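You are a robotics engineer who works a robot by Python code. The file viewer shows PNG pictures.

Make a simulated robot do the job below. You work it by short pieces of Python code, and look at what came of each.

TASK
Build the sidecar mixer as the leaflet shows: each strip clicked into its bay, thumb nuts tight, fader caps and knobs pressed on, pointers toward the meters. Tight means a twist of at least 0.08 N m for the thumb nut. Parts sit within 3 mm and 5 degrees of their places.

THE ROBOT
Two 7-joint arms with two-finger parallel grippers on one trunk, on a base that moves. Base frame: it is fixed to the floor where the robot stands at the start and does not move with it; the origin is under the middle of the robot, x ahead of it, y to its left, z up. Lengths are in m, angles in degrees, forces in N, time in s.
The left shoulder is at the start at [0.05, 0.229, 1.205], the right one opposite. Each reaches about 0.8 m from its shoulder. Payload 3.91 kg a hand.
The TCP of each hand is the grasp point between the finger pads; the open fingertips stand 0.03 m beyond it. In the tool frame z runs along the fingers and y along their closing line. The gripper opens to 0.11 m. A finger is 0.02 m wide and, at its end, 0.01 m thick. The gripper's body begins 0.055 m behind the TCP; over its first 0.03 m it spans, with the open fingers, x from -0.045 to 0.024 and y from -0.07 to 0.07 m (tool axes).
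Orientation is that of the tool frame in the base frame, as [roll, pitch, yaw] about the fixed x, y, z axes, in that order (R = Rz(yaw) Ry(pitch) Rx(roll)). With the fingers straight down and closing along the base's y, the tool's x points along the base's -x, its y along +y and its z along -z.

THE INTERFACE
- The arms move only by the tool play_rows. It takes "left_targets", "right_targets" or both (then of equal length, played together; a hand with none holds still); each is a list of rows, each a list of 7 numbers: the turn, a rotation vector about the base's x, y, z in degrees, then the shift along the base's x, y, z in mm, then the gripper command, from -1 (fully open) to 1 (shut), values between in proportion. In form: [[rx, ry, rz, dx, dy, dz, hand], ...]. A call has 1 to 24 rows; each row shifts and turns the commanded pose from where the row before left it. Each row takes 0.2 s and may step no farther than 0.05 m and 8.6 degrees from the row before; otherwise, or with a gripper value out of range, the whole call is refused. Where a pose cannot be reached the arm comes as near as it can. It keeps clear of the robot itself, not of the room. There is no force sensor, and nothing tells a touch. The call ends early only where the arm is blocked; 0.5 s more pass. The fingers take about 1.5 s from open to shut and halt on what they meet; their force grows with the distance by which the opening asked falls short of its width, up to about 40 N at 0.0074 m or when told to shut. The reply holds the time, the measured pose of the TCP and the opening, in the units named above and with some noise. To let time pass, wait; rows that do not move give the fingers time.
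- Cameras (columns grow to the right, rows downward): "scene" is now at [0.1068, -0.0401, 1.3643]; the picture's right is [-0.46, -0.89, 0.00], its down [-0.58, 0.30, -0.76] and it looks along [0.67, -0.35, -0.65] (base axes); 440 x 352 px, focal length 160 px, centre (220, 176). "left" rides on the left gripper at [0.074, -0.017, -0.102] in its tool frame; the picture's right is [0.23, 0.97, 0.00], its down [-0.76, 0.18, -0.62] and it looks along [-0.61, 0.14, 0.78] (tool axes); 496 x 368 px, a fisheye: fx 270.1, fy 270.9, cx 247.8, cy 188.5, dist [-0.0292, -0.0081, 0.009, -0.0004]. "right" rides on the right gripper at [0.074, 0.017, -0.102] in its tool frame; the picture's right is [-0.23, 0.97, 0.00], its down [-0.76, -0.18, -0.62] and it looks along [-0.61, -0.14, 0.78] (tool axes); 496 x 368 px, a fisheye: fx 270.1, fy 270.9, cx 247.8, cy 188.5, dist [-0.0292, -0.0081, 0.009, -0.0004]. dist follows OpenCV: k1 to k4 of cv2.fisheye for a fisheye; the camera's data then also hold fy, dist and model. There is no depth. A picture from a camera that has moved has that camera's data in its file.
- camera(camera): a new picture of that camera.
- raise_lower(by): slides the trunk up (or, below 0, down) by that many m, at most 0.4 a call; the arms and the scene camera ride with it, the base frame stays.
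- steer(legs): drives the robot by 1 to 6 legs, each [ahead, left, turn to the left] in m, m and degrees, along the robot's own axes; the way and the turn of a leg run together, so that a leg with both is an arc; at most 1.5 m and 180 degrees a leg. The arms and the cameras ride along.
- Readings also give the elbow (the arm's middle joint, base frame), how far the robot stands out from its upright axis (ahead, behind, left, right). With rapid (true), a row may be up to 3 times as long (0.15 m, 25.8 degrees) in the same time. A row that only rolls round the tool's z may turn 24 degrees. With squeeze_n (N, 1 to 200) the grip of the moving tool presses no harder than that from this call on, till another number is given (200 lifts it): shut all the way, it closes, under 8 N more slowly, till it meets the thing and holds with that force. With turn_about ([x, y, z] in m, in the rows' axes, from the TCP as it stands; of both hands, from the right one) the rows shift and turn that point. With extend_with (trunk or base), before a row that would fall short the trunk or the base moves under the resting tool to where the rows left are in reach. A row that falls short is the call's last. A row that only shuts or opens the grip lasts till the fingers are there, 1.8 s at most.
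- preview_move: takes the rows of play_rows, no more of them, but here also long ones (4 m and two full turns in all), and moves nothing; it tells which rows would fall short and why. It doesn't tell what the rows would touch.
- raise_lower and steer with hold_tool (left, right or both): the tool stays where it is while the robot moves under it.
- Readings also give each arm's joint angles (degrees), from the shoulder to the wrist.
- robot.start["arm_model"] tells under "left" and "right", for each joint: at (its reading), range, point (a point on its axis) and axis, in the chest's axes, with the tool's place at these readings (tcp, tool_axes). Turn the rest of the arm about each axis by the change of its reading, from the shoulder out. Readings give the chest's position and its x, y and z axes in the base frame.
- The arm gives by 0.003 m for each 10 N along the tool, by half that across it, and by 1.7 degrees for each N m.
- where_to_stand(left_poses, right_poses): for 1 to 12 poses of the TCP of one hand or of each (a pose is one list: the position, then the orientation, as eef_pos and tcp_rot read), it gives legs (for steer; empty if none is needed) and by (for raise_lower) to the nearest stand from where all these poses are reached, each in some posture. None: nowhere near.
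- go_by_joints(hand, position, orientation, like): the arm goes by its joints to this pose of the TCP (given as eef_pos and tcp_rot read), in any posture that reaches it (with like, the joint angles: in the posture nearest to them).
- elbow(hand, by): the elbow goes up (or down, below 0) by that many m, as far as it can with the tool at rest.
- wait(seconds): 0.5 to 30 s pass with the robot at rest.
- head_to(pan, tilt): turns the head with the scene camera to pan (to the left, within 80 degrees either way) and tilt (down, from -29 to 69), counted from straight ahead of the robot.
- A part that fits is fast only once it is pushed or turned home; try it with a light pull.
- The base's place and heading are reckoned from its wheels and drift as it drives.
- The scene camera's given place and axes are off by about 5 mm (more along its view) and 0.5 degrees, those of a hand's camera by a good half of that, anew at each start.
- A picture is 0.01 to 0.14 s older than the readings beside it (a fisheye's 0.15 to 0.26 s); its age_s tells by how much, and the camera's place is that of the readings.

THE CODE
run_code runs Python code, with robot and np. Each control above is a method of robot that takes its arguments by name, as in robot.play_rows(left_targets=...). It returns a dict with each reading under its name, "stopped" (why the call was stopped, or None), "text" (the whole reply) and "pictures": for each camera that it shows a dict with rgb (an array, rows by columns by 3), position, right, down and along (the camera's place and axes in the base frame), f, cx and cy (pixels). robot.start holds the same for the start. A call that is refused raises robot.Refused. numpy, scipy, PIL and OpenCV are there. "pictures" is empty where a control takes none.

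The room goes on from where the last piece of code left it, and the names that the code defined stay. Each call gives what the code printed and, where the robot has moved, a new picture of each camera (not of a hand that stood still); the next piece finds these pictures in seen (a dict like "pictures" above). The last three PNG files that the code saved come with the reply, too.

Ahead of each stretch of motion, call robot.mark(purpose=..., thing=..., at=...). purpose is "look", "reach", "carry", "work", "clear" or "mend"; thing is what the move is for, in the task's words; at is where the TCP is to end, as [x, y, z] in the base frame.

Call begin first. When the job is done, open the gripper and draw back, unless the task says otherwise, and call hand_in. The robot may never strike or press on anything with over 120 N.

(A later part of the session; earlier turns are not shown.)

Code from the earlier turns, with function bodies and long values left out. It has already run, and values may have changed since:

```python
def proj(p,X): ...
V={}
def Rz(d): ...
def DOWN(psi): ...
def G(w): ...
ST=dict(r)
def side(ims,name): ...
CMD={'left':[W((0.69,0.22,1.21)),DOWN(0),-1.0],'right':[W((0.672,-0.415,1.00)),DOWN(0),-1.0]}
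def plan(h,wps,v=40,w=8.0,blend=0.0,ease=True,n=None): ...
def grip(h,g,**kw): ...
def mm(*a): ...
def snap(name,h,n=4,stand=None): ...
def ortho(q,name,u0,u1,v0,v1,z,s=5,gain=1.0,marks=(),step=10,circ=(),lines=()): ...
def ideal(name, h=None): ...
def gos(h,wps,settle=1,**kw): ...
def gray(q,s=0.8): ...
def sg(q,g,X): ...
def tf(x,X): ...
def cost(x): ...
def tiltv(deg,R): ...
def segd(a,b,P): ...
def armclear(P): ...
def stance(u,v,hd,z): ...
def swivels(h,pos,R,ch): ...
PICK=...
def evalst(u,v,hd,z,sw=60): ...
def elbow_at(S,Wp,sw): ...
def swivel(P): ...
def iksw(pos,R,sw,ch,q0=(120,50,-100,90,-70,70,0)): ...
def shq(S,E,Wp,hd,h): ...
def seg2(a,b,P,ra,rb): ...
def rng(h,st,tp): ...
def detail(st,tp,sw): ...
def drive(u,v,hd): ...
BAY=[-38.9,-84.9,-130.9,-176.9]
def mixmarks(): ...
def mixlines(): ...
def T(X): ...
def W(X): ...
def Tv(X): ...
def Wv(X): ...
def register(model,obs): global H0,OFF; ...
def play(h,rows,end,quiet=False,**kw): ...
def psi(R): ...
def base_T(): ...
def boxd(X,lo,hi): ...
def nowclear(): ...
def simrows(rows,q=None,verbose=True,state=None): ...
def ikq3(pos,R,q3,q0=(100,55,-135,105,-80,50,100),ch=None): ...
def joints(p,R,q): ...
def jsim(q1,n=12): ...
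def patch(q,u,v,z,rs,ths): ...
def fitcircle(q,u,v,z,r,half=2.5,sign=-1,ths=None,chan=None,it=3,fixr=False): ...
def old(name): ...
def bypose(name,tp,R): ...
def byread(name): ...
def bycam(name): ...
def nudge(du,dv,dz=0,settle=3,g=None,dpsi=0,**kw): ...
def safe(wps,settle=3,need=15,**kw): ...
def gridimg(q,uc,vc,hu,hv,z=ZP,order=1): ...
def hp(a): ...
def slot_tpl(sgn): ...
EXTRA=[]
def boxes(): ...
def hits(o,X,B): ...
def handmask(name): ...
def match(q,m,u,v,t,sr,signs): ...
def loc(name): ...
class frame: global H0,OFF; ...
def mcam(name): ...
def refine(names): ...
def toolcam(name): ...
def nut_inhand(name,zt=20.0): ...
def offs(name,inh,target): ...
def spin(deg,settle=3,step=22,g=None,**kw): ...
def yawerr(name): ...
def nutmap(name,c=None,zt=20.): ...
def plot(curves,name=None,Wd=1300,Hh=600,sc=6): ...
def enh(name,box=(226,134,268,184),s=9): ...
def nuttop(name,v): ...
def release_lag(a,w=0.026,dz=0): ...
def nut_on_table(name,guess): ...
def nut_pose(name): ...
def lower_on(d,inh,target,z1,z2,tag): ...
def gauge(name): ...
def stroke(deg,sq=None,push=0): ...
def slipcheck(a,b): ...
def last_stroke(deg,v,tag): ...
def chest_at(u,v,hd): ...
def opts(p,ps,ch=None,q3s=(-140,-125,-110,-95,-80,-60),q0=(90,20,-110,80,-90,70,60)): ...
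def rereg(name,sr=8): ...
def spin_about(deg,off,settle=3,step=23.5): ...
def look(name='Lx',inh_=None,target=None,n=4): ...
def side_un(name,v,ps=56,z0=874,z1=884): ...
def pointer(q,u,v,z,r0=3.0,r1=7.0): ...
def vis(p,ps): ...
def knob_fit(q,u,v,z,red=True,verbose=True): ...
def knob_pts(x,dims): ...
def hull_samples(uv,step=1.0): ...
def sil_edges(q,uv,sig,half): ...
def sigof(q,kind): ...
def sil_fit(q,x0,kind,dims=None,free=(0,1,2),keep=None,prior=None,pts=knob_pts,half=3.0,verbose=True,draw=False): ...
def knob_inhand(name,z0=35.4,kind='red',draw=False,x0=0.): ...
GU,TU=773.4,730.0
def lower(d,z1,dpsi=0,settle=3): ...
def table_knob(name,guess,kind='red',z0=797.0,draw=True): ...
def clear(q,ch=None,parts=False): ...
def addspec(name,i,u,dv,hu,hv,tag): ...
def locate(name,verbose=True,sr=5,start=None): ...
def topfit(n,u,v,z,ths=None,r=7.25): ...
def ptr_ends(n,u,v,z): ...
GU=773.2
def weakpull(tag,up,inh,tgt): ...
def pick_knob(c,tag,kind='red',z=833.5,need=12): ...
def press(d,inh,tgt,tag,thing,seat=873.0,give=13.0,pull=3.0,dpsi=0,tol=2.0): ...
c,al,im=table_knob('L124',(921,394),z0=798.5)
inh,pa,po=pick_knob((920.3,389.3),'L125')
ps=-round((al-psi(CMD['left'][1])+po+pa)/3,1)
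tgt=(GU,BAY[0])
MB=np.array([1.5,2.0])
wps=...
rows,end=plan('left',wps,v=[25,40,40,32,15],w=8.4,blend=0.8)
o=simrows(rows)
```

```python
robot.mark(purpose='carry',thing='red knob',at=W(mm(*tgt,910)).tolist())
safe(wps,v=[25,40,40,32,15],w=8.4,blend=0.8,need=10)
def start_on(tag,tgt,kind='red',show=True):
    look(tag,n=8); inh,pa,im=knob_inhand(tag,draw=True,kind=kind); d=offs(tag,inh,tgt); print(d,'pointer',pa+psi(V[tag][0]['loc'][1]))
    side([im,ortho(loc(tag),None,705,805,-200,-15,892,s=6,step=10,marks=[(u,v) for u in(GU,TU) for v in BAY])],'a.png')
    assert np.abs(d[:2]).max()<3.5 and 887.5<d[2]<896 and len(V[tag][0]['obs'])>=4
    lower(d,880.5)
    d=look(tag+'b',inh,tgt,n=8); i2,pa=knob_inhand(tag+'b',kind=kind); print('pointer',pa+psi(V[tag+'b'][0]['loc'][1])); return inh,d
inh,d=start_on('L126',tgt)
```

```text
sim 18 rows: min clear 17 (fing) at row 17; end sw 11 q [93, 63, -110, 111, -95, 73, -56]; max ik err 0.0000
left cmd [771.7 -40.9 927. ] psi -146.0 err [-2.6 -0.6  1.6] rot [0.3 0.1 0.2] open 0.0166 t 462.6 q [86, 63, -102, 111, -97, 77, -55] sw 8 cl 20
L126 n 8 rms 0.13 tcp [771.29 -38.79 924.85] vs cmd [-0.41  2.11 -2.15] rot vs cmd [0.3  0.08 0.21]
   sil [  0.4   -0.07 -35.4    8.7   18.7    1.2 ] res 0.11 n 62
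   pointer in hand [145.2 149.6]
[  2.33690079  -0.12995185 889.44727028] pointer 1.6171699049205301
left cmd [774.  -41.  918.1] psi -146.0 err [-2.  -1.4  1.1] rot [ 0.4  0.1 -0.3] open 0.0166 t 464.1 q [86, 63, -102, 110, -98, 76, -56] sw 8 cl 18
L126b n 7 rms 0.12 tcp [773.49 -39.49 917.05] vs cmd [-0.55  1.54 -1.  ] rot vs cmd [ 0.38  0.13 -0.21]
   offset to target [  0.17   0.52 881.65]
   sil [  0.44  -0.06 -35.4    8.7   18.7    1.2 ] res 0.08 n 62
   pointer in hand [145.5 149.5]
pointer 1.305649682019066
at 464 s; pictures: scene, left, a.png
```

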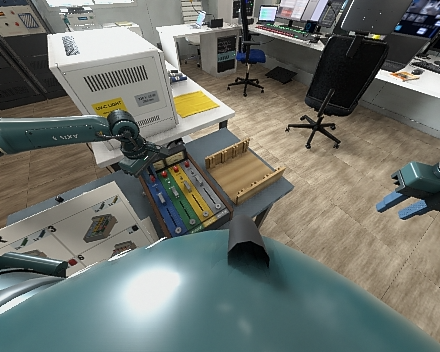

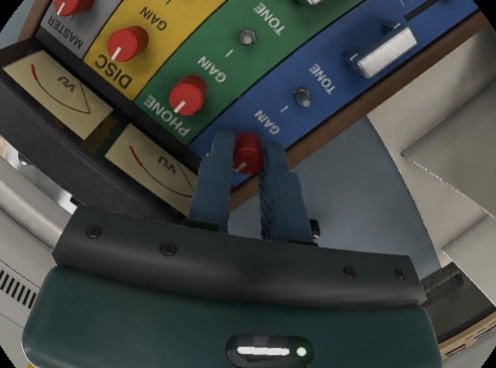

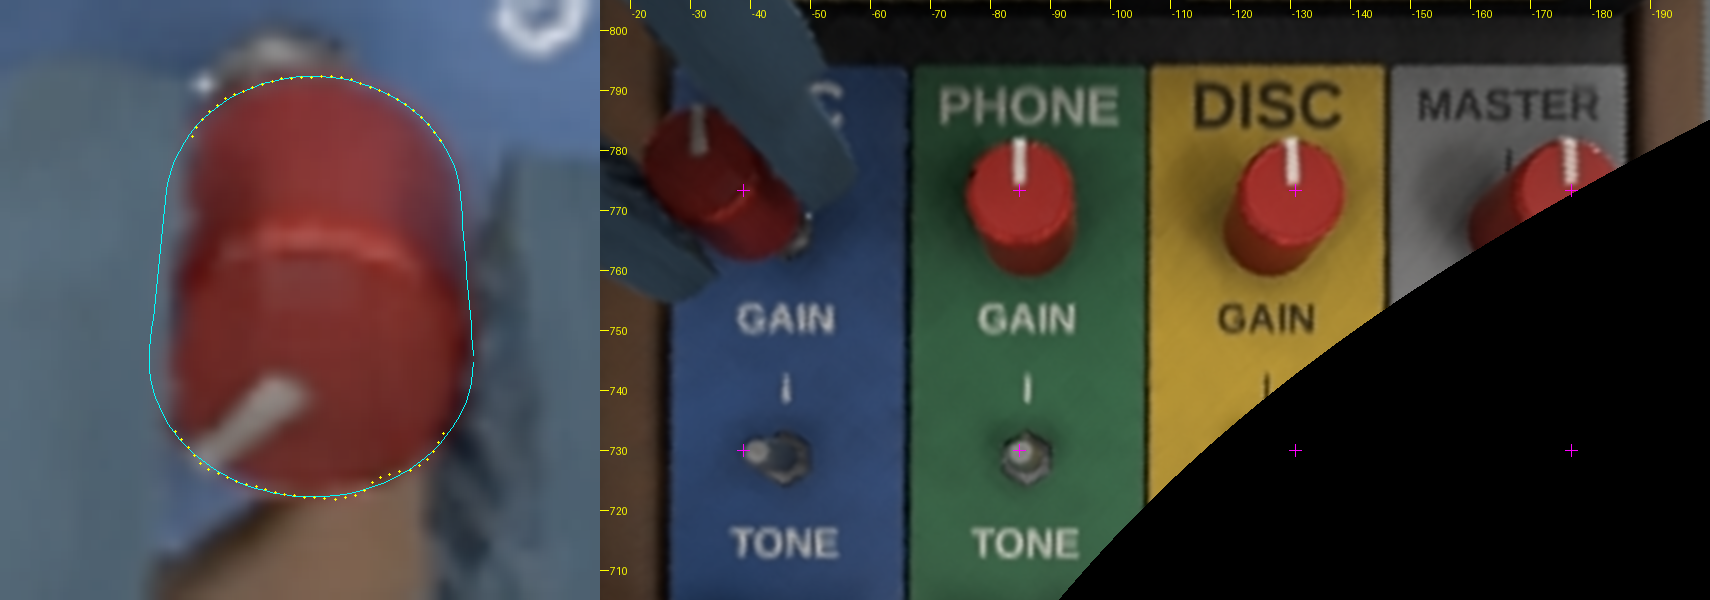

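```python
def press(d,inh,tgt,tag,thing,seat=873.4,give=8.7,dpsi=0,tol=1.8,free=None):
    robot.mark(purpose='work',thing=thing,at=W(mm(*tgt,seat+inh[2])).tolist())
    p=T(CMD['left'][0])*1e3; R=Rz(dpsi)*CMD['left'][1]; dz=seat-d[2]; u,v=p[0]+0.5*d[0],p[1]+0.5*d[1]
    gos('left',[(mm(u,v,p[2]+dz-give),R,None)],v=4,settle=3,ease=False)
    a=look(tag+'p',inh,tgt,n=6)
    if a[2]>seat+tol: print('not down'); return False
    return pulltest(a,inh,tgt,tag)
def pulltest(a,inh,tgt,tag):
    p=T(CMD['left'][0])*1e3; z=T(V[tag+'p'][0]['loc'][0])[2]*1e3+0.35+2.9
    gos('left',[(mm(p[0],p[1],z-2),None,None),(mm(p[0],p[1],z),None,None)],v=[4.5,1.0],settle=2,ease=False)
    b=look(tag+'q',inh,tgt,n=6)
    if b[2]-a[2]>1.1: print('   came up'); return False
    nudge(0,0,0.8,settle=3); c_=look(tag+'r',inh,tgt,n=6); print('   rose by %.2f, then %.2f'%(b[2]-a[2],c_[2]-b[2]))
    return c_[2]-b[2]<0.3
ok=press(d,inh,tgt,'L127','red knob',dpsi=-0.5); print(ok)
for n in ('L119','L120','L126','L126b','L127r'):
    q=loc(n); out=[]
    for i in (1,2,3):
        if n<'L126' and i==1: continue
        p_,C=ptr_ends(n,GU,BAY[i],892.3); out.append(np.round(pointer(q,GU,p_[1],892.3)[1],1))
    print(n,out)
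```

```text
left cmd [774.1 -40.8 901.1] psi -146.5 err [-2.3 -0.4 12.3] rot [ 0.1 -0.   0.1] open 0.0166 t 465.8 q [84, 63, -102, 109, -98, 74, -56] sw 9 cl 17
L127p n 7 rms 0.11 tcp [773.51 -39.2  909.27] vs cmd [-0.61  1.58  8.17] rot vs cmd [ 0.14 -0.04  0.17]
   offset to target [  0.05   0.37 873.87]
left cmd [774.1 -40.8 912.5] psi -146.5 err [-2.6 -0.3  1.2] rot [0.2 0.2 0.1] open 0.0166 t 467.3 q [84, 63, -102, 110, -98, 75, -56] sw 8 cl 16
L127q n 7 rms 0.14 tcp [773.39 -39.07 909.65] vs cmd [-0.73  1.7  -2.87] rot vs cmd [0.16 0.22 0.14]
   offset to target [  0.32   0.24 874.25]
left cmd [774.1 -40.8 913.3] psi -146.5 err [-2.5 -0.2  0.4] rot [ 0.1  0.2 -0.1] open 0.0166 t 468.2 q [84, 63, -102, 110, -98, 75, -56] sw 8 cl 16
L127r n 7 rms 0.14 tcp [773.36 -39.01 909.69] vs cmd [-0.76  1.76 -3.63] rot vs cmd [0.08 0.18 0.1 ]
   offset to target [  0.32   0.22 874.29]
   rose by 0.38, then 0.04
True
L119 [np.float64(2.4), np.float64(1.2)]
L120 [np.float64(2.5), np.float64(1.2)]
L126 [np.float64(-0.1), np.float64(1.6), np.float64(1.5)]
L126b [np.float64(-0.9), np.float64(2.3), np.float64(0.7)]
L127r [np.float64(-0.2), np.float64(3.4), np.float64(0.8)]
at 468 s; pictures: scene, left
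```

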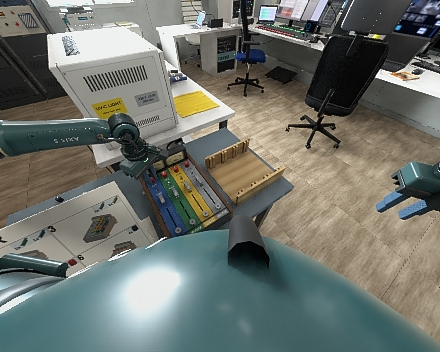

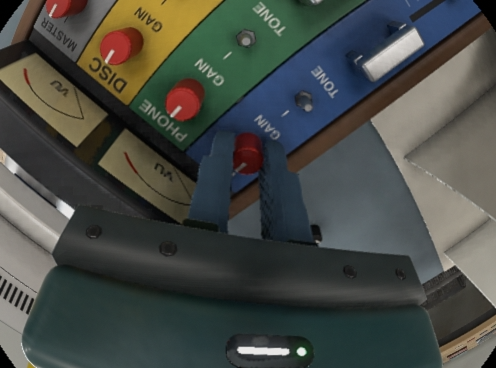

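```python
EXTRA.append(((GU-9,BAY[0]-9,872),(GU+9,BAY[0]+9,892)))
ims=[]; KB={}
for k,n in (('k4','L117'),('k1','L124'),('k2','L124'),('k3','L124')):
    print(k); g=np.array(PICK[k])+([0,-4] if n=='L124' else [0,-2]); c,al,im=table_knob(n,g,kind='dark',z0=799); KB[k]=(c,al); ims.append(im.resize((420,420)))
side(ims,'a.png'); print(KB)
```

```text
k4
   sil [823.28 127.67 799.     8.7   18.7    1.2 ] res 0.22 n 99
   sil [823.3  127.2  800.55   8.7   18.7    1.2 ] res 0.12 n 100
   pointer [103.6 104.6]
k1
   sil [950.99 284.22 799.     8.7   18.7    1.2 ] res 0.12 n 98
   sil [950.9  284.05 798.69   8.7   18.7    1.2 ] res 0.12 n 97
   pointer [-7.2 -7.9]
k2
   sil [856.88 336.74 799.     8.7   18.7    1.2 ] res 0.19 n 87
   sil [854.47 336.09 795.93   8.7   18.7    1.2 ] res 0.10 n 86
   pointer [102.6 103.3]
k3
   sil [882.56 257.42 799.     8.7   18.7    1.2 ] res 0.12 n 85
   sil [881.5  256.34 797.3    8.7   18.7    1.2 ] res 0.10 n 84
   pointer [160.8 163.8]
{'k4': (array([823.28442853, 127.6719306 ]), np.float64(104.09495809123175)), 'k1': (array([950.99096052, 284.22165157]), np.float64(-7.561548954173759)), 'k2': (array([856.87781407, 336.74147627]), np.float64(102.95697421585663)), 'k3': (array([882.56474717, 257.4208603 ]), np.float64(162.31063578812206))}
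at 468 s; pictures: a.png
```

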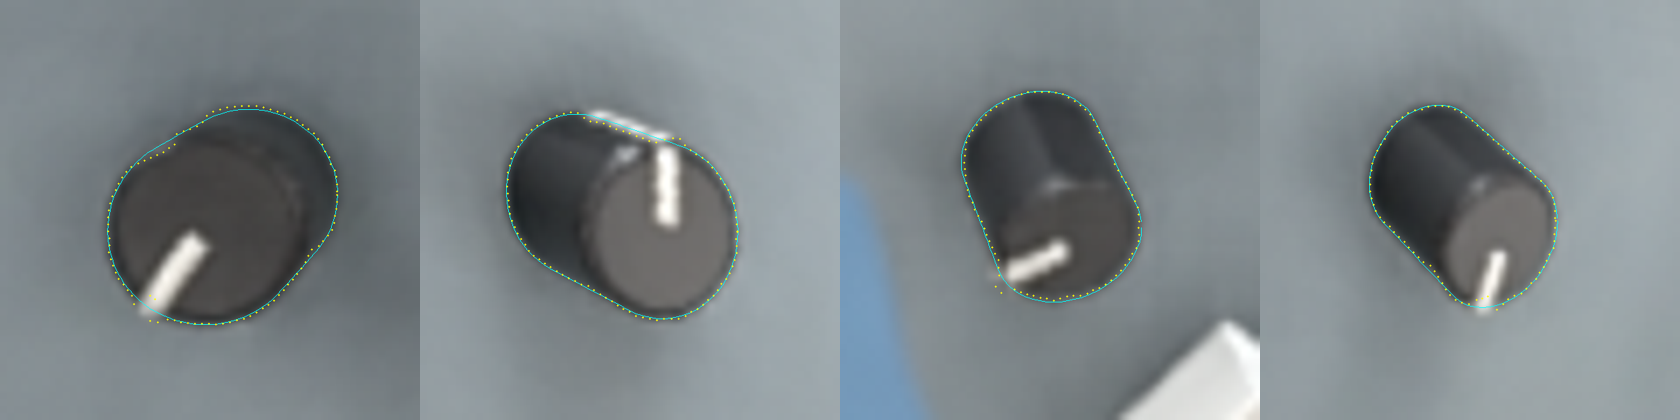

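```python
def leave(thing,z=940):
    p=T(CMD['left'][0])*1e3; robot.mark(purpose='clear',thing=thing,at=W(mm(p[0],p[1],z)).tolist())
    grip('left',G(0.024),quiet=True)
    safe([(mm(p[0]-1,p[1],z),None,None)],v=14,settle=0,ease=False,quiet=True,need=7)
leave('red knob')
g=KB['k4'][0]; robot.mark(purpose='reach',thing='black knob',at=W(mm(*g,833)).tolist())
wps=[(mm(772,0,955),DOWN(-132),None),(mm(790,70,950),DOWN(-108),G(0.032)),(mm(820,122,905),DOWN(-84),None),(mm(*g,872),DOWN(-75),None)]
safe(wps,v=[30,35,35,20],w=8.4,blend=0.8,need=10)
snap('L128','left',6); c,al,im=table_knob('L128',g,kind='dark',z0=799); im.save('b.png')
assert np.linalg.norm(c-g)<4
inh,pa,po=pick_knob(c,'L129',kind='dark'); print('table',al-psi(CMD['left'][1]),'open',po,'closed',pa)
```

```text
sim 2 rows: min clear 13 (fing) at row 0; end sw 7 q [87, 64, -101, 111, -96, 78, -57]; max ik err 0.0000
sim 11 rows: min clear 14 (fing) at row 0; end sw 17 q [80, 87, -107, 107, -99, 64, -11]; max ik err 0.0000
left cmd [823.3 127.7 872. ] psi -75.0 err [ 0.6 -1.   0.1] rot [ 0.1  0.2 -0.4] open 0.0316 t 472.6 q [76, 87, -103, 107, -99, 65, -11] sw 17 cl 51
   sil [820.72 127.15 799.     8.7   18.7    1.2 ] res 0.12 n 98
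   sil [820.58 127.42 798.32   8.7   18.7    1.2 ] res 0.11 n 97
   pointer [103.4 103.9]
sim 5 rows: min clear 40 (cam) at row 4; end sw 21 q [73, 84, -106, 104, -101, 58, -9]; max ik err 0.0000
left cmd [820.7 127.2 833.5] psi -75.0 err [ 0.6 -0.8  1.8] rot [ 0.1  0.2 -0.4] open 0.0316 t 474.1 q [72, 84, -105, 104, -101, 59, -10] sw 21 cl 39
left cmd [820.7 127.2 833.5] psi -75.0 err [ 0.5 -0.7  1.7] rot [ 0.1  0.2 -0.4] open 0.0172 t 474.9 q [72, 84, -105, 104, -101, 59, -10] sw 21 cl 39
   sil [ -0.46   0.59 -36.03   8.7   18.7    1.2 ] res 0.12 n 121
   open-finger pointer [178.2 177.3]
   sil [ -0.22  -0.15 -35.4    8.7   18.7    1.2 ] res 0.15 n 62
   pointer in hand [ 178.4 -178.9]
table 178.6242583627365 open 177.71215384989537 closed -0.26247051068293104
at 475 s; pictures: scene, left, b.png, a.png
```

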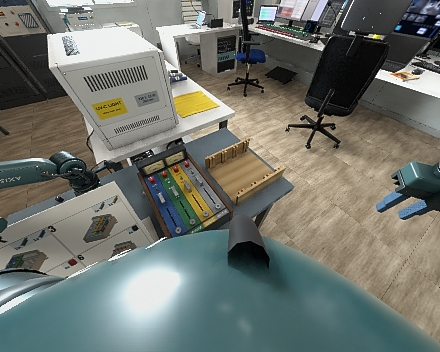

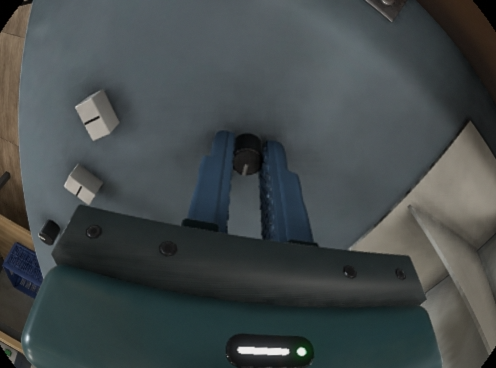

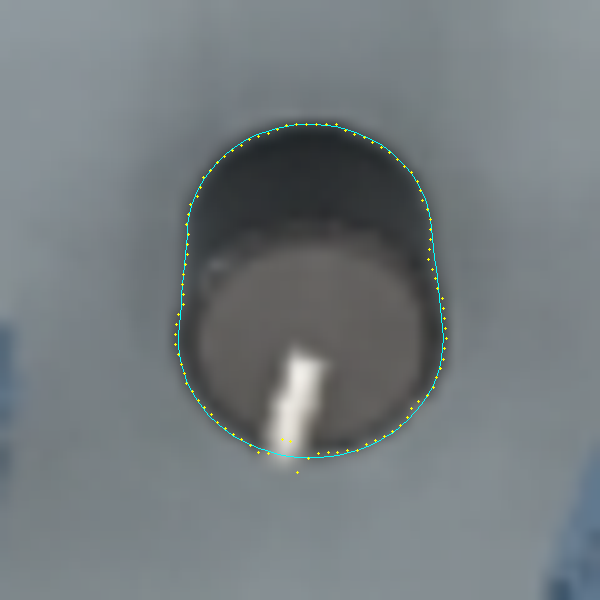

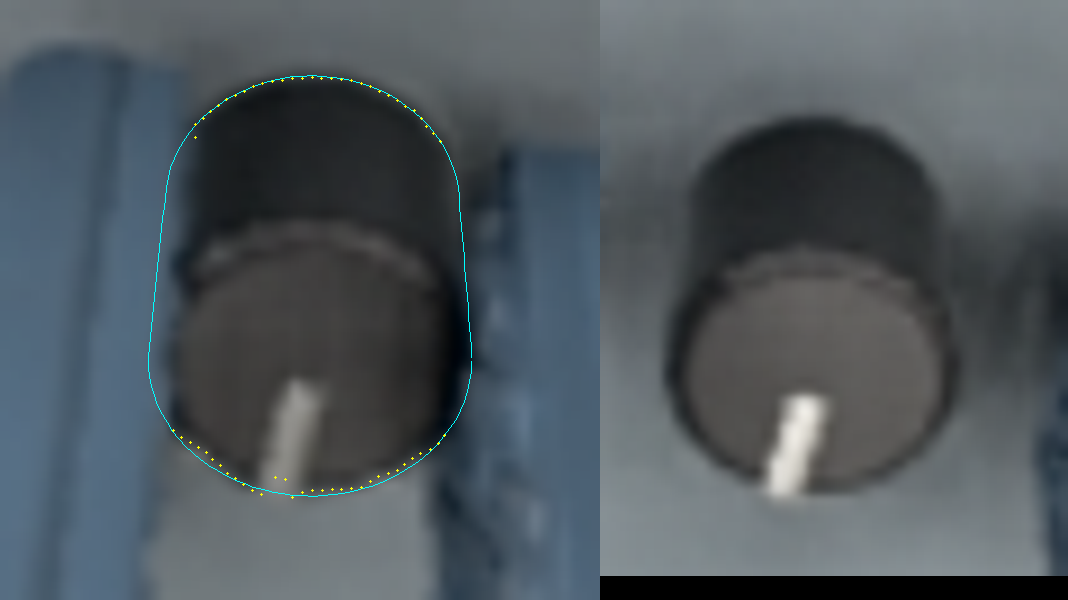

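```python
wrap=lambda a:(a+180)%360-180
def cmean(a): a=np.array(a,float); return a[0]+wrap(a-a[0]).mean()
def knob_inhand(name,z0=35.4,kind='red',draw=False,x0=0.):
    q=toolcam(name); e=proj(q,W(mm(0,0,-36)))-proj(q,W(mm(0,0,-18))); e/=np.linalg.norm(e)
    r=sil_fit(q,(x0,-0.2,-z0),kind,free=(0,1),keep=lambda E,n:np.abs(n@e)>0.55,draw=draw); x=r[0] if draw else r
    p=pointer(q,x[0],x[1],-z0+18.6); print('   pointer in hand',np.round(p,1))
    out=([x[0],-x[1],z0],cmean(p))
    return (*out,r[1]) if draw else out
def start_on(tag,tgt,inh0,kind='dark'):
    look(tag,n=8); inh,pa,im=knob_inhand(tag,draw=True,kind=kind,x0=inh0[0])
    if np.abs(np.array(inh)-inh0).max()>0.5: print('   keeping the earlier in-hand fit'); inh=inh0
    else: inh=list((np.array(inh)+inh0)/2)
    d=offs(tag,inh,tgt); print(d,'pointer',wrap(pa+psi(V[tag][0]['loc'][1])))
    side([im,ortho(loc(tag),None,705,805,-200,-15,892,s=6,step=10,marks=[(u,v) for u in(GU,TU) for v in BAY])],'a.png')
    assert np.abs(d[:2]).max()<3.5 and 887.5<d[2]<896 and len(V[tag][0]['obs'])>=4
    lower(d,880.5)
    d=look(tag+'b',inh,tgt,n=8); i2,pa=knob_inhand(tag+'b',kind=kind,x0=inh[0]); print('pointer',wrap(pa+psi(V[tag+'b'][0]['loc'][1]))); return inh,d
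ps=-178.5; tgt=(TU,BAY[3]); MB=np.array([1.0,2.4])
robot.mark(purpose='carry',thing='black knob',at=W(mm(*tgt,910)).tolist())
wps=[(mm(816,120,888),DOWN(-88),None),(mm(765,35,960),DOWN(-120),None),(mm(733,-155,957),DOWN(ps+8),None),(mm(*(tgt-MB),927),DOWN(ps),None)]
safe(wps,v=[25,35,38,15],w=8.4,blend=0.8,need=12)
inh,d=start_on('L130',tgt,inh)
```

```text
sim 16 rows: min clear 32 (fing) at row 7; end sw 3 q [83, 38, -96, 96, -97, 80, -78]; max ik err 0.0000
left cmd [ 729.  -179.3  927. ] psi -178.5 err [-0.4  1.2 -0.2] rot [-0.1 -0.   0. ] open 0.0172 t 478.8 q [85, 38, -100, 96, -95, 78, -77] sw 6 cl 61
L130 n 11 rms 0.10 tcp [ 728.31 -175.5   923.5 ] vs cmd [-0.69  3.8  -3.5 ] rot vs cmd [ 0.1  -0.63  0.06]
   sil [ -0.11  -0.2  -35.4    8.7   18.7    1.2 ] res 0.29 n 62
   pointer in hand [ 179.3 -179.1]
[  1.14235375  -1.64508812 888.10208532] pointer 1.643342457552393
left cmd [ 730.1 -180.9  919.4] psi -178.5 err [-1.6 -1.6  4. ] rot [-0.  -0.  -0.1] open 0.0172 t 480.3 q [85, 37, -100, 95, -95, 78, -78] sw 6 cl 60
L130b n 11 rms 0.11 tcp [ 729.69 -178.71  921.27] vs cmd [-0.46  2.23  1.88] rot vs cmd [ 0.2  -0.58  0.02]
   offset to target [ -0.21   1.51 885.88]
   sil [ -0.18  -0.2  -35.4    8.7   18.7    1.2 ] res 0.25 n 62
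   pointer in hand [179.5 179.3]
pointer 0.9070400955409355
at 480 s; pictures: scene, left, a.png
```

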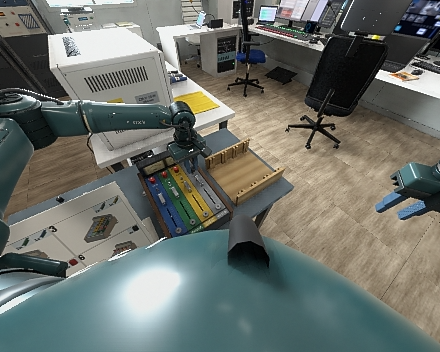

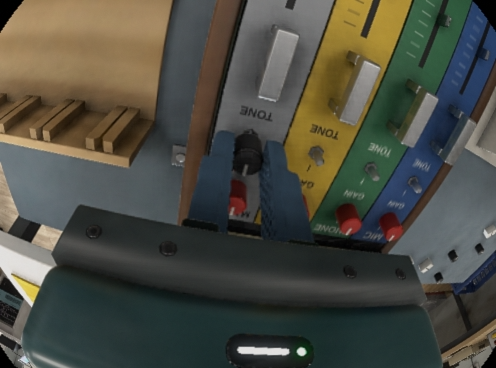

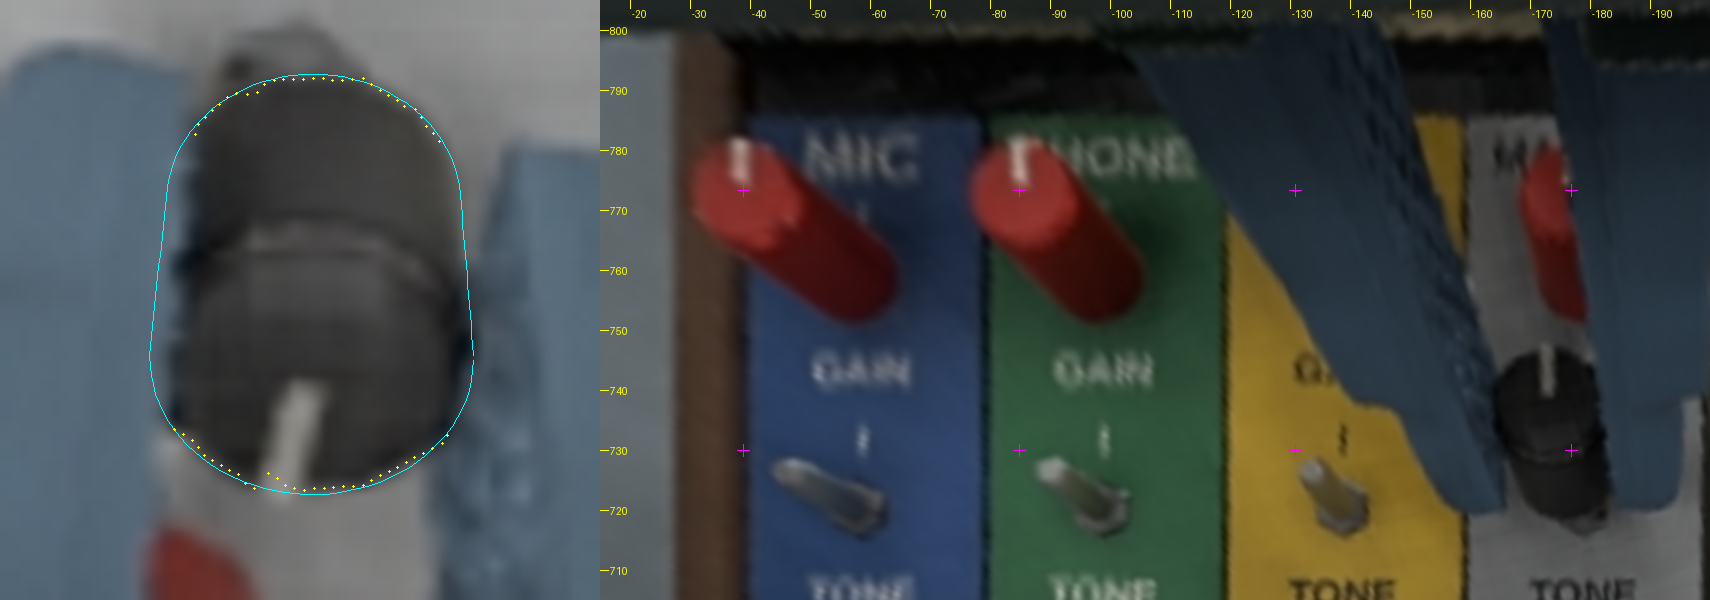

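```python
nudge(-0.1,1.5,1.8,settle=3)
d=look('L131',inh,tgt,n=8)
```

```text
left cmd [ 730.  -179.4  921.2] psi -178.5 err [-1.4 -3.   2.3] rot [-0.2 -0.  -0.1] open 0.0172 t 481.2 q [85, 38, -100, 95, -95, 77, -78] sw 6 cl 60
L131 n 11 rms 0.10 tcp [ 729.74 -178.59  921.21] vs cmd [-0.3   0.86  0.02] rot vs cmd [-0.01 -0.6   0.02]
   offset to target [ -0.27   1.51 885.82]
at 481 s; pictures: scene
```

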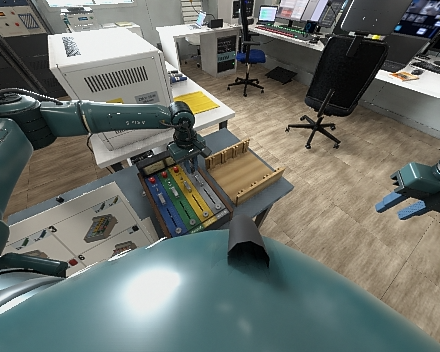

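```python
nudge(0,0,2.8,settle=3)
d=look('L132',inh,tgt,n=8)
if np.hypot(d[0],d[1])<1.5:
    p=T(CMD['left'][0])*1e3
    gos('left',[(mm(p[0]+d[0],p[1]+d[1],p[2]),None,None),(mm(p[0]+d[0],p[1]+d[1],p[2]-(d[2]-881)),None,None)],v=[1.5,3],settle=3,ease=False)
    d=look('L133',inh,tgt,n=8)
```

```text
left cmd [ 730.  -179.4  924. ] psi -178.5 err [ 0.5 -1.1  1. ] rot [-0.1 -0.   0. ] open 0.0172 t 482.1 q [85, 38, -100, 96, -95, 78, -78] sw 6 cl 59
L132 n 11 rms 0.10 tcp [ 730.8  -176.99  921.84] vs cmd [ 0.76  2.46 -2.16] rot vs cmd [ 0.11 -0.6   0.11]
   offset to target [ -1.33  -0.16 886.45]
left cmd [ 728.7 -179.6  918.6] psi -178.5 err [ 0.1  0.4 -0.6] rot [-0. -0.  0.] open 0.0172 t 483.4 q [84, 38, -100, 95, -96, 77, -77] sw 6 cl 56
L133 n 11 rms 0.12 tcp [ 729.3  -177.02  916.12] vs cmd [ 0.59  2.59 -2.43] rot vs cmd [ 0.17 -0.63  0.12]
   offset to target [  0.14  -0.17 880.73]
at 483 s; pictures: scene, left
```

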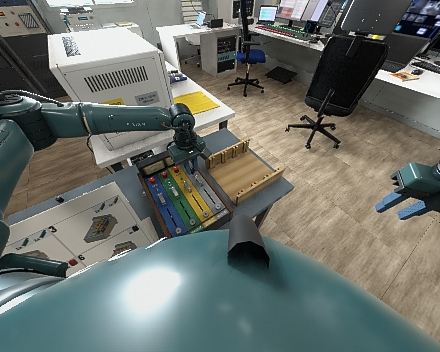

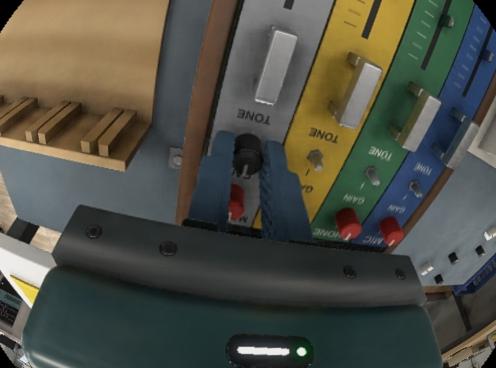

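```python
ok=press(d,inh,tgt,'L134','black knob',dpsi=-0.5); print(ok)
```

```text
left cmd [ 728.8 -179.7  902.5] psi -179.0 err [-0.6 -0.8  7.7] rot [-0.3 -0.3  0. ] open 0.0172 t 485.1 q [84, 37, -100, 95, -97, 76, -78] sw 6 cl 50
L134p n 10 rms 0.11 tcp [ 729.44 -176.95  909.48] vs cmd [0.66 2.75 6.96] rot vs cmd [-0.12 -0.79  0.25]
   offset to target [ -0.1   -0.06 874.09]
left cmd [ 728.8 -179.7  912.7] psi -179.0 err [-0.6 -1.  -2.3] rot [-0.1 -0.3 -0.1] open 0.0172 t 486.4 q [84, 37, -100, 95, -97, 76, -78] sw 6 cl 52
L134q n 10 rms 0.11 tcp [ 729.51 -177.06  909.66] vs cmd [ 0.72  2.63 -3.08] rot vs cmd [ 0.1  -0.79  0.2 ]
   offset to target [ -0.16  -0.08 874.26]
left cmd [ 728.8 -179.7  913.5] psi -179.0 err [-0.5 -1.  -3.1] rot [-0.1 -0.2 -0.1] open 0.0172 t 487.3 q [84, 37, -100, 95, -97, 76, -78] sw 6 cl 52
L134r n 10 rms 0.11 tcp [ 729.51 -177.06  909.63] vs cmd [ 0.73  2.63 -3.9 ] rot vs cmd [ 0.11 -0.78  0.2 ]
   offset to target [ -0.15  -0.09 874.24]
   rose by 0.17, then -0.02
True
at 487 s; pictures: scene, left
```

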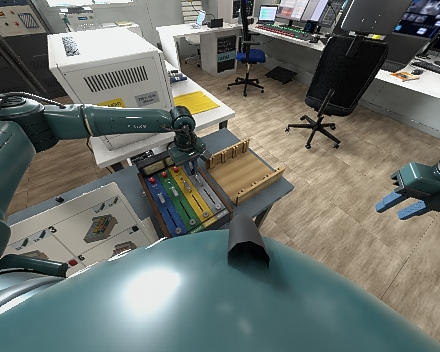

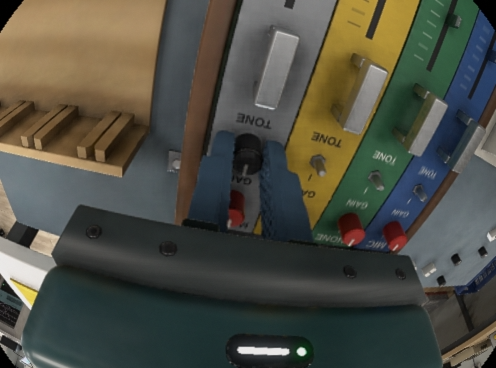

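```python
EXTRA.append(((TU-9,BAY[3]-9,872),(TU+9,BAY[3]+9,892)))
def pick_knob(c,tag,kind='dark',z=833.5,need=12):
    safe([(mm(c[0],c[1],852),None,None),(mm(c[0],c[1],z),None,None)],v=[14,10],settle=2,need=need)
    snap(tag+'a','left',8)
    q=toolcam(tag+'a'); x=sil_fit(q,(0,0,-35.4),kind,free=(0,1,2)); p=pointer(q,x[0],x[1],x[2]+18.6); print('   open-finger pointer',np.round(p,1))
    assert abs(x[0])<3 and abs(x[1])<3
    grip('left',1.0,squeeze_n=40); assert 0.0155<ST['left_opening']<0.018
    snap(tag,'left',6)
    inh,pa,im=knob_inhand(tag,draw=True,kind=kind,x0=x[0]); side([im,enh(tag+'a',(222,120,274,184),9)],'a.png'); return inh,pa,cmean(p)
leave('black knob')
g=KB['k3'][0]; robot.mark(purpose='reach',thing='black knob',at=W(mm(*g,833)).tolist())
wps=[(mm(735,-130,957),DOWN(-165),None),(mm(772,45,960),DOWN(-112),G(0.032)),(mm(875,245,915),DOWN(-52),None),(mm(*g,872),DOWN(-40),None)]
safe(wps,v=[30,38,38,20],w=8.4,blend=0.8,need=12)
snap('L135','left',6); c,al,im=table_knob('L135',g,kind='dark',z0=799); im.save('b.png')
assert np.linalg.norm(c-g)<4
inh,pa,po=pick_knob(c,'L136'); A3=[al-psi(CMD['left'][1]),po,pa]; print(A3,cmean(A3))
```

```text
sim 2 rows: min clear 62 (body) at row 0; end sw 6 q [86, 38, -99, 97, -94, 79, -78]; max ik err 0.0000
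sim 19 rows: min clear 26 (fing) at row 6; end sw 22 q [82, 96, -110, 90, -89, 62, -5]; max ik err 0.0000
left cmd [882.6 257.4 872. ] psi -40.0 err [-1.3 -2.   1.5] rot [-0.1 -0.   0.1] open 0.0319 t 493.3 q [79, 96, -106, 91, -89, 62, -4] sw 21 cl 75
   sil [884.16 258.36 799.     8.7   18.7    1.2 ] res 0.13 n 98
   sil [883.3  258.81 796.92   8.7   18.7    1.2 ] res 0.11 n 97
   pointer [162.6 163.4]
sim 5 rows: min clear 70 (fore) at row 4; end sw 28 q [75, 92, -111, 86, -86, 55, -5]; max ik err 0.0000
left cmd [884.2 258.4 833.5] psi -40.0 err [-1.7 -1.7  2.1] rot [-0.1 -0.   0.1] open 0.0319 t 494.8 q [75, 92, -110, 86, -86, 55, -5] sw 28 cl 70
   sil [ -1.07  -1.35 -38.27   8.7   18.7    1.2 ] res 0.20 n 119
   open-finger pointer [-157.8 -156.1]
left cmd [884.2 258.4 833.5] psi -40.0 err [-1.6 -1.6  2.1] rot [-0.1 -0.   0.1] open 0.0166 t 495.6 q [75, 92, -110, 86, -86, 55, -5] sw 28 cl 70
   sil [ -0.16   0.14 -35.4    8.7   18.7    1.2 ] res 0.18 n 62
   pointer in hand [-154.1 -156.5]
[np.float64(202.98697626458159), np.float64(-156.93196157886575), np.float64(-155.3277576008645)] 203.5757523616171
at 496 s; pictures: scene, left, b.png, a.png
```

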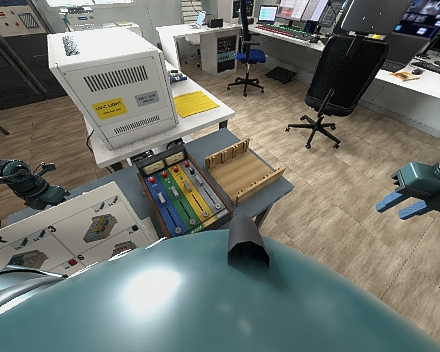

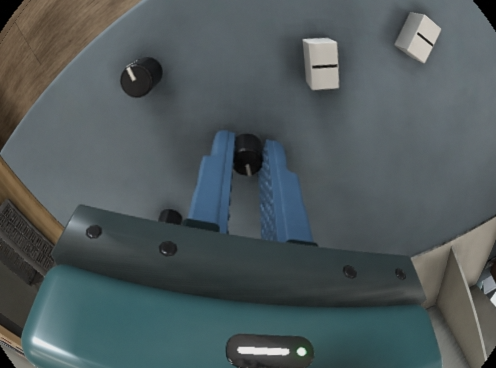

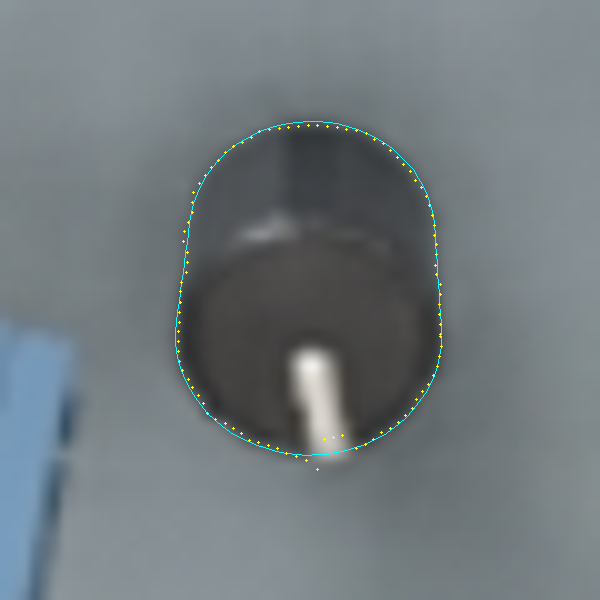

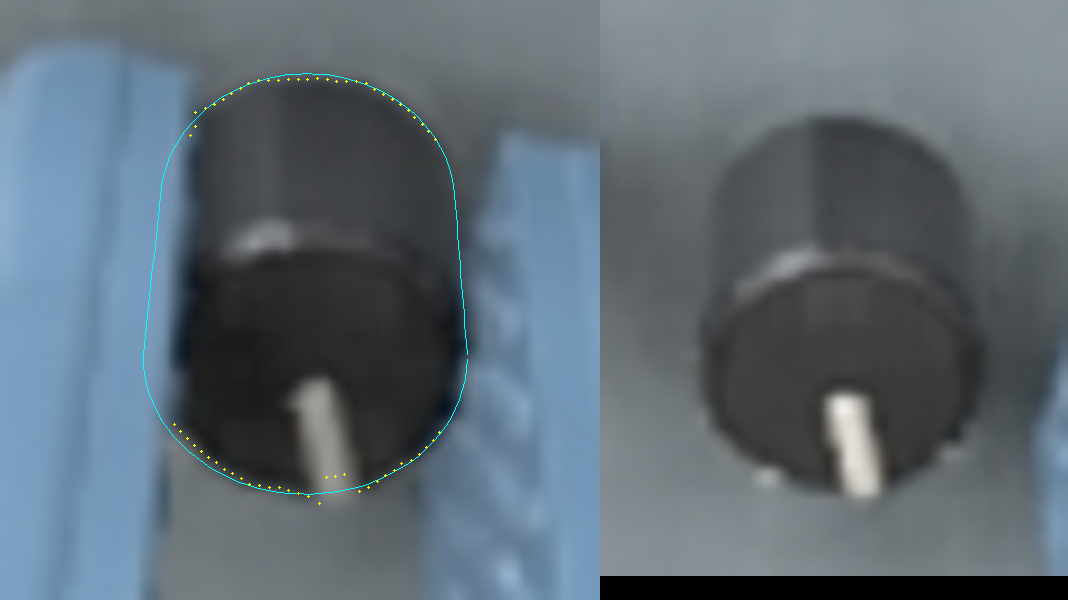

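```python
def start_on(tag,tgt,inh0,kind='dark',prior=(0.9,2.3)):
    look(tag,n=8); inh,pa,im=knob_inhand(tag,draw=True,kind=kind,x0=inh0[0])
    x=inh0[0] if abs(inh[0]-inh0[0])>0.5 else (inh[0]+inh0[0])/2; inh=[x,0.18,inh0[2]]
    d=offs(tag,inh,tgt); print(d,'pointer',wrap(pa+psi(V[tag][0]['loc'][1])))
    side([im,ortho(loc(tag),None,705,805,-200,-15,892,s=6,step=10,marks=[(u,v) for u in(GU,TU) for v in BAY])],'a.png')
    assert np.abs(d[:2]).max()<3.5 and 887.5<d[2]<896 and len(V[tag][0]['obs'])>=4
    b=Tv(V[tag][0]['loc'][0]-V[tag][0]['cmd'][0])[:2]*1e3; d[:2]+=0.25*(b-prior)
    lower(d,881.8)
    d=look(tag+'b',inh,tgt,n=8); i2,pa=knob_inhand(tag+'b',kind=kind,x0=inh[0]); print('pointer',wrap(pa+psi(V[tag+'b'][0]['loc'][1]))); return inh,d
ps=-203.5; tgt=(TU,BAY[2]); MB=np.array([0.8,2.4])
robot.mark(purpose='carry',thing='black knob',at=W(mm(*tgt,910)).tolist())
wps=[(mm(878,248,885),DOWN(-52),None),(mm(775,40,962),DOWN(-130),None),(mm(733,-115,958),DOWN(ps+10),None),(mm(*(tgt-MB),927.5),DOWN(ps),None)]
safe(wps,v=[25,35,38,15],w=8.4,blend=0.8,need=12)
inh,d=start_on('L137',tgt,inh)
```

```text
sim 23 rows: min clear 28 (fing) at row 13; end sw 4 q [83, 47, -97, 105, -98, 79, -102]; max ik err 0.0000
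left cmd [ 729.2 -133.3  927.5] psi 156.5 err [-2.4 -1.2  0. ] rot [-0.   0.  -0.2] open 0.0166 t 501.0 q [87, 46, -103, 105, -96, 77, -102] sw 8 cl 61
L137 n 7 rms 0.17 tcp [ 728.34 -131.18  925.61] vs cmd [-0.86  2.12 -1.89] rot vs cmd [ 0.04 -0.11 -0.06]
   sil [ -0.18  -0.43 -35.4    8.7   18.7    1.2 ] res 0.37 n 62
   pointer in hand [-159.8 -156.2]
[  1.36960547   0.16029784 890.20811408] pointer -1.5625294240479377
left cmd [ 730.1 -133.2  919.1] psi 156.5 err [-0.8 -2.   0.9] rot [ 0.1  0.1 -0.1] open 0.0166 t 502.3 q [86, 46, -103, 104, -96, 76, -102] sw 8 cl 54
L137b n 7 rms 0.15 tcp [ 729.81 -130.93  917.4 ] vs cmd [-0.32  2.26 -1.69] rot vs cmd [ 0.14 -0.02 -0.01]
   offset to target [ -0.05  -0.16 882.  ]
   sil [ -0.1   -0.35 -35.4    8.7   18.7    1.2 ] res 0.32 n 62
   pointer in hand [-159.4 -156.3]
pointer -1.3860320121588359
at 502 s; pictures: scene, left, a.png
```

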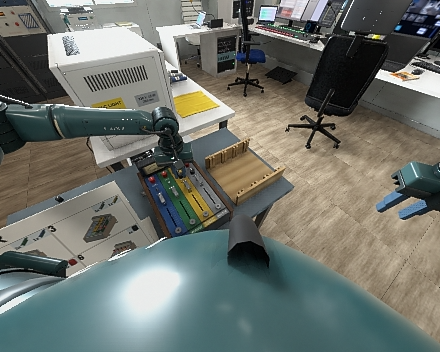

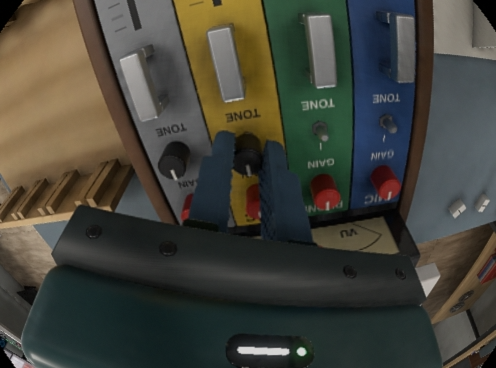

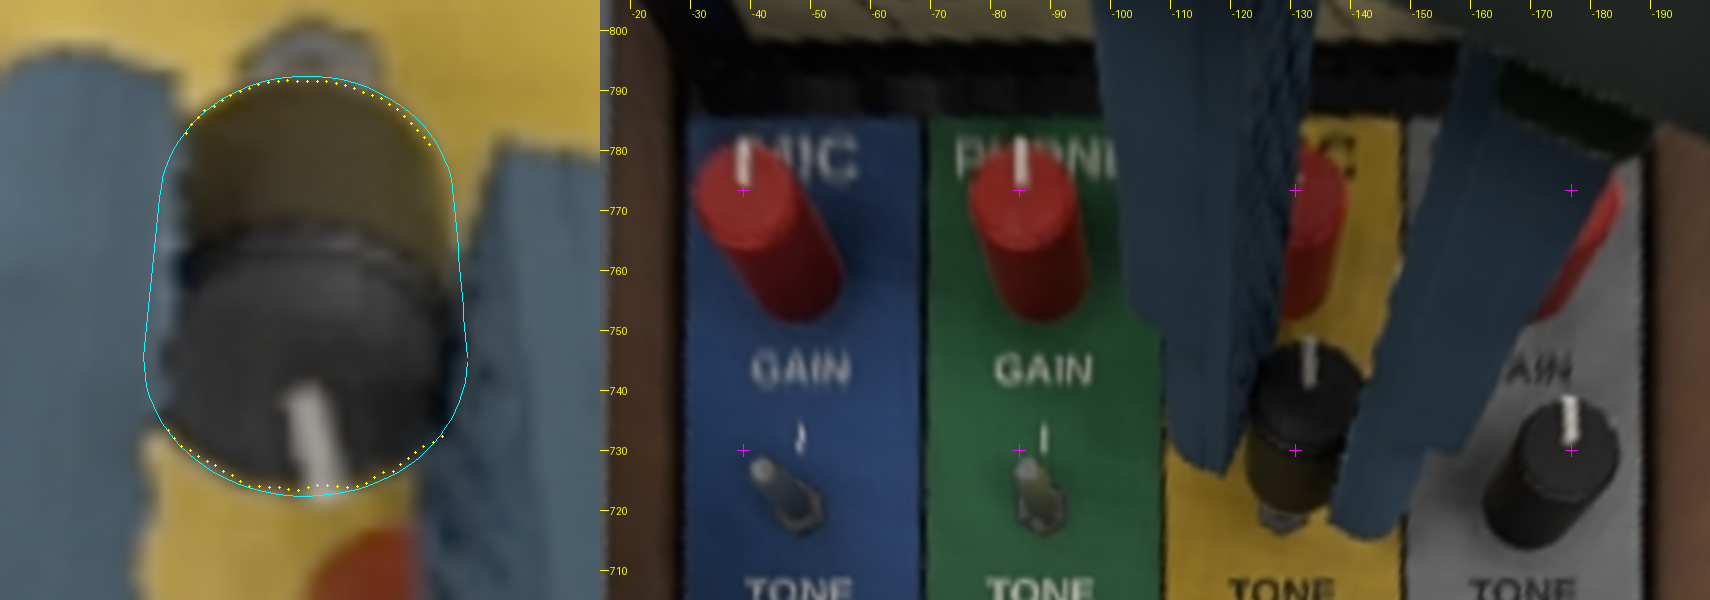

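```python
ok=press(d,inh,tgt,'L138','black knob',seat=874.0); print(ok)
```

```text
left cmd [ 730.1 -133.3  902.4] psi 156.5 err [-2.2 -0.5 10.1] rot [-0.  -0.1 -0.2] open 0.0166 t 504.0 q [85, 45, -103, 104, -97, 75, -102] sw 8 cl 49
L138p n 6 rms 0.16 tcp [ 729.77 -130.54  909.18] vs cmd [-0.34  2.72  6.79] rot vs cmd [-0.02 -0.23 -0.04]
   offset to target [ -0.13  -0.44 873.78]
left cmd [ 730.1 -133.3  912.4] psi 156.5 err [-2.4 -0.8  0.4] rot [ 0.1 -0.  -0.2] open 0.0166 t 505.3 q [86, 46, -103, 104, -97, 75, -102] sw 8 cl 49
L138q n 6 rms 0.16 tcp [ 729.55 -130.79  909.52] vs cmd [-0.56  2.47 -2.92] rot vs cmd [ 0.09 -0.14  0.01]
   offset to target [  0.14  -0.26 874.12]
left cmd [ 730.1 -133.3  913.2] psi 156.5 err [-2.3 -0.6 -0.3] rot [-0.1  0.  -0.2] open 0.0166 t 506.2 q [86, 46, -103, 104, -97, 75, -102] sw 8 cl 49
L138r n 6 rms 0.15 tcp [ 729.56 -130.66  909.61] vs cmd [-0.54  2.61 -3.62] rot vs cmd [-0.07 -0.06 -0.01]
   offset to target [  0.18  -0.3  874.21]
   rose by 0.33, then 0.09
True
at 506 s; pictures: scene, left
```

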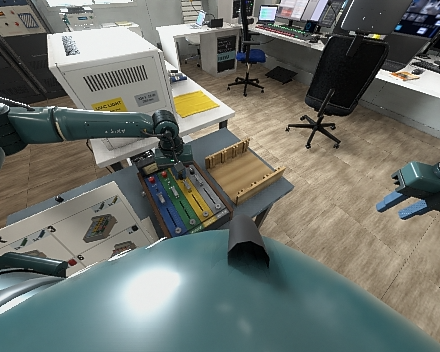

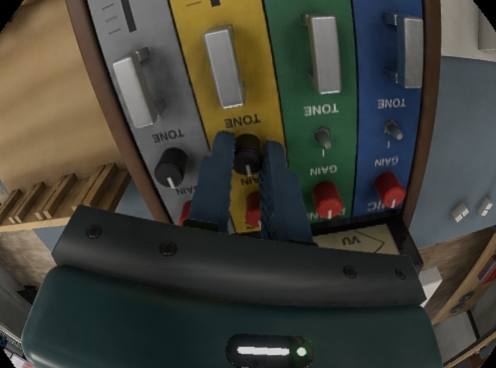

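```python
EXTRA.append(((TU-9,BAY[2]-9,872),(TU+9,BAY[2]+9,892)))
leave('black knob')
g=KB['k2'][0]; robot.mark(purpose='reach',thing='black knob',at=W(mm(*g,833)).tolist())
wps=[(mm(737,-100,957),DOWN(-190),None),(mm(778,45,960),DOWN(-140),G(0.031)),(mm(853,320,915),DOWN(-58),None),(mm(*g,872),DOWN(-45),None)]
safe(wps,v=[30,38,38,20],w=8.4,blend=0.8,need=12)
snap('L139','left',6); c,al,im=table_knob('L139',g,kind='dark',z0=799); im.save('b.png')
assert np.linalg.norm(c-g)<4
inh,pa,po=pick_knob(c,'L140',need=20); A3=[al-psi(CMD['left'][1]),po,pa]; print(A3,cmean(A3))
```

```text
sim 2 rows: min clear 60 (body) at row 0; end sw 7 q [88, 47, -102, 105, -95, 78, -102]; max ik err 0.0000
sim 21 rows: min clear 27 (fing) at row 6; end sw 21 q [88, 107, -115, 89, -89, 63, -21]; max ik err 0.0000
left cmd [856.9 336.7 872. ] psi -45.0 err [ 0.   0.3 -0.6] rot [ 0.1  0.1 -0.1] open 0.0315 t 512.5 q [86, 107, -114, 90, -89, 63, -21] sw 21 cl 52
   sil [855.55 334.43 799.     8.7   18.7    1.2 ] res 0.12 n 98
   sil [855.54 334.44 798.96   8.7   18.7    1.2 ] res 0.12 n 98
   pointer [102.3 104.5]
sim 5 rows: min clear 44 (fore) at row 4; end sw 28 q [85, 103, -121, 87, -86, 55, -21]; max ik err 0.0000
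left cmd [855.6 334.4 833.5] psi -45.0 err [-0.3 -0.2 -0.3] rot [ 0.1  0.1 -0.1] open 0.0315 t 514.0 q [84, 103, -120, 87, -86, 54, -21] sw 29 cl 45
   sil [ -1.63   0.83 -36.3    8.7   18.7    1.2 ] res 0.12 n 121
   open-finger pointer [150.4 149.5]
left cmd [855.6 334.4 833.5] psi -45.0 err [-0.3 -0.2 -0.1] rot [ 0.1  0.1 -0.1] open 0.0165 t 514.8 q [84, 103, -120, 87, -86, 54, -21] sw 29 cl 45
   sil [ -1.04  -0.03 -35.4    8.7   18.7    1.2 ] res 0.21 n 62
   pointer in hand [149.9 147.1]
[np.float64(148.4181175719202), np.float64(149.96519286472662), np.float64(148.50261604206537)] 148.96197549290406
at 515 s; pictures: scene, left, b.png, a.png
```

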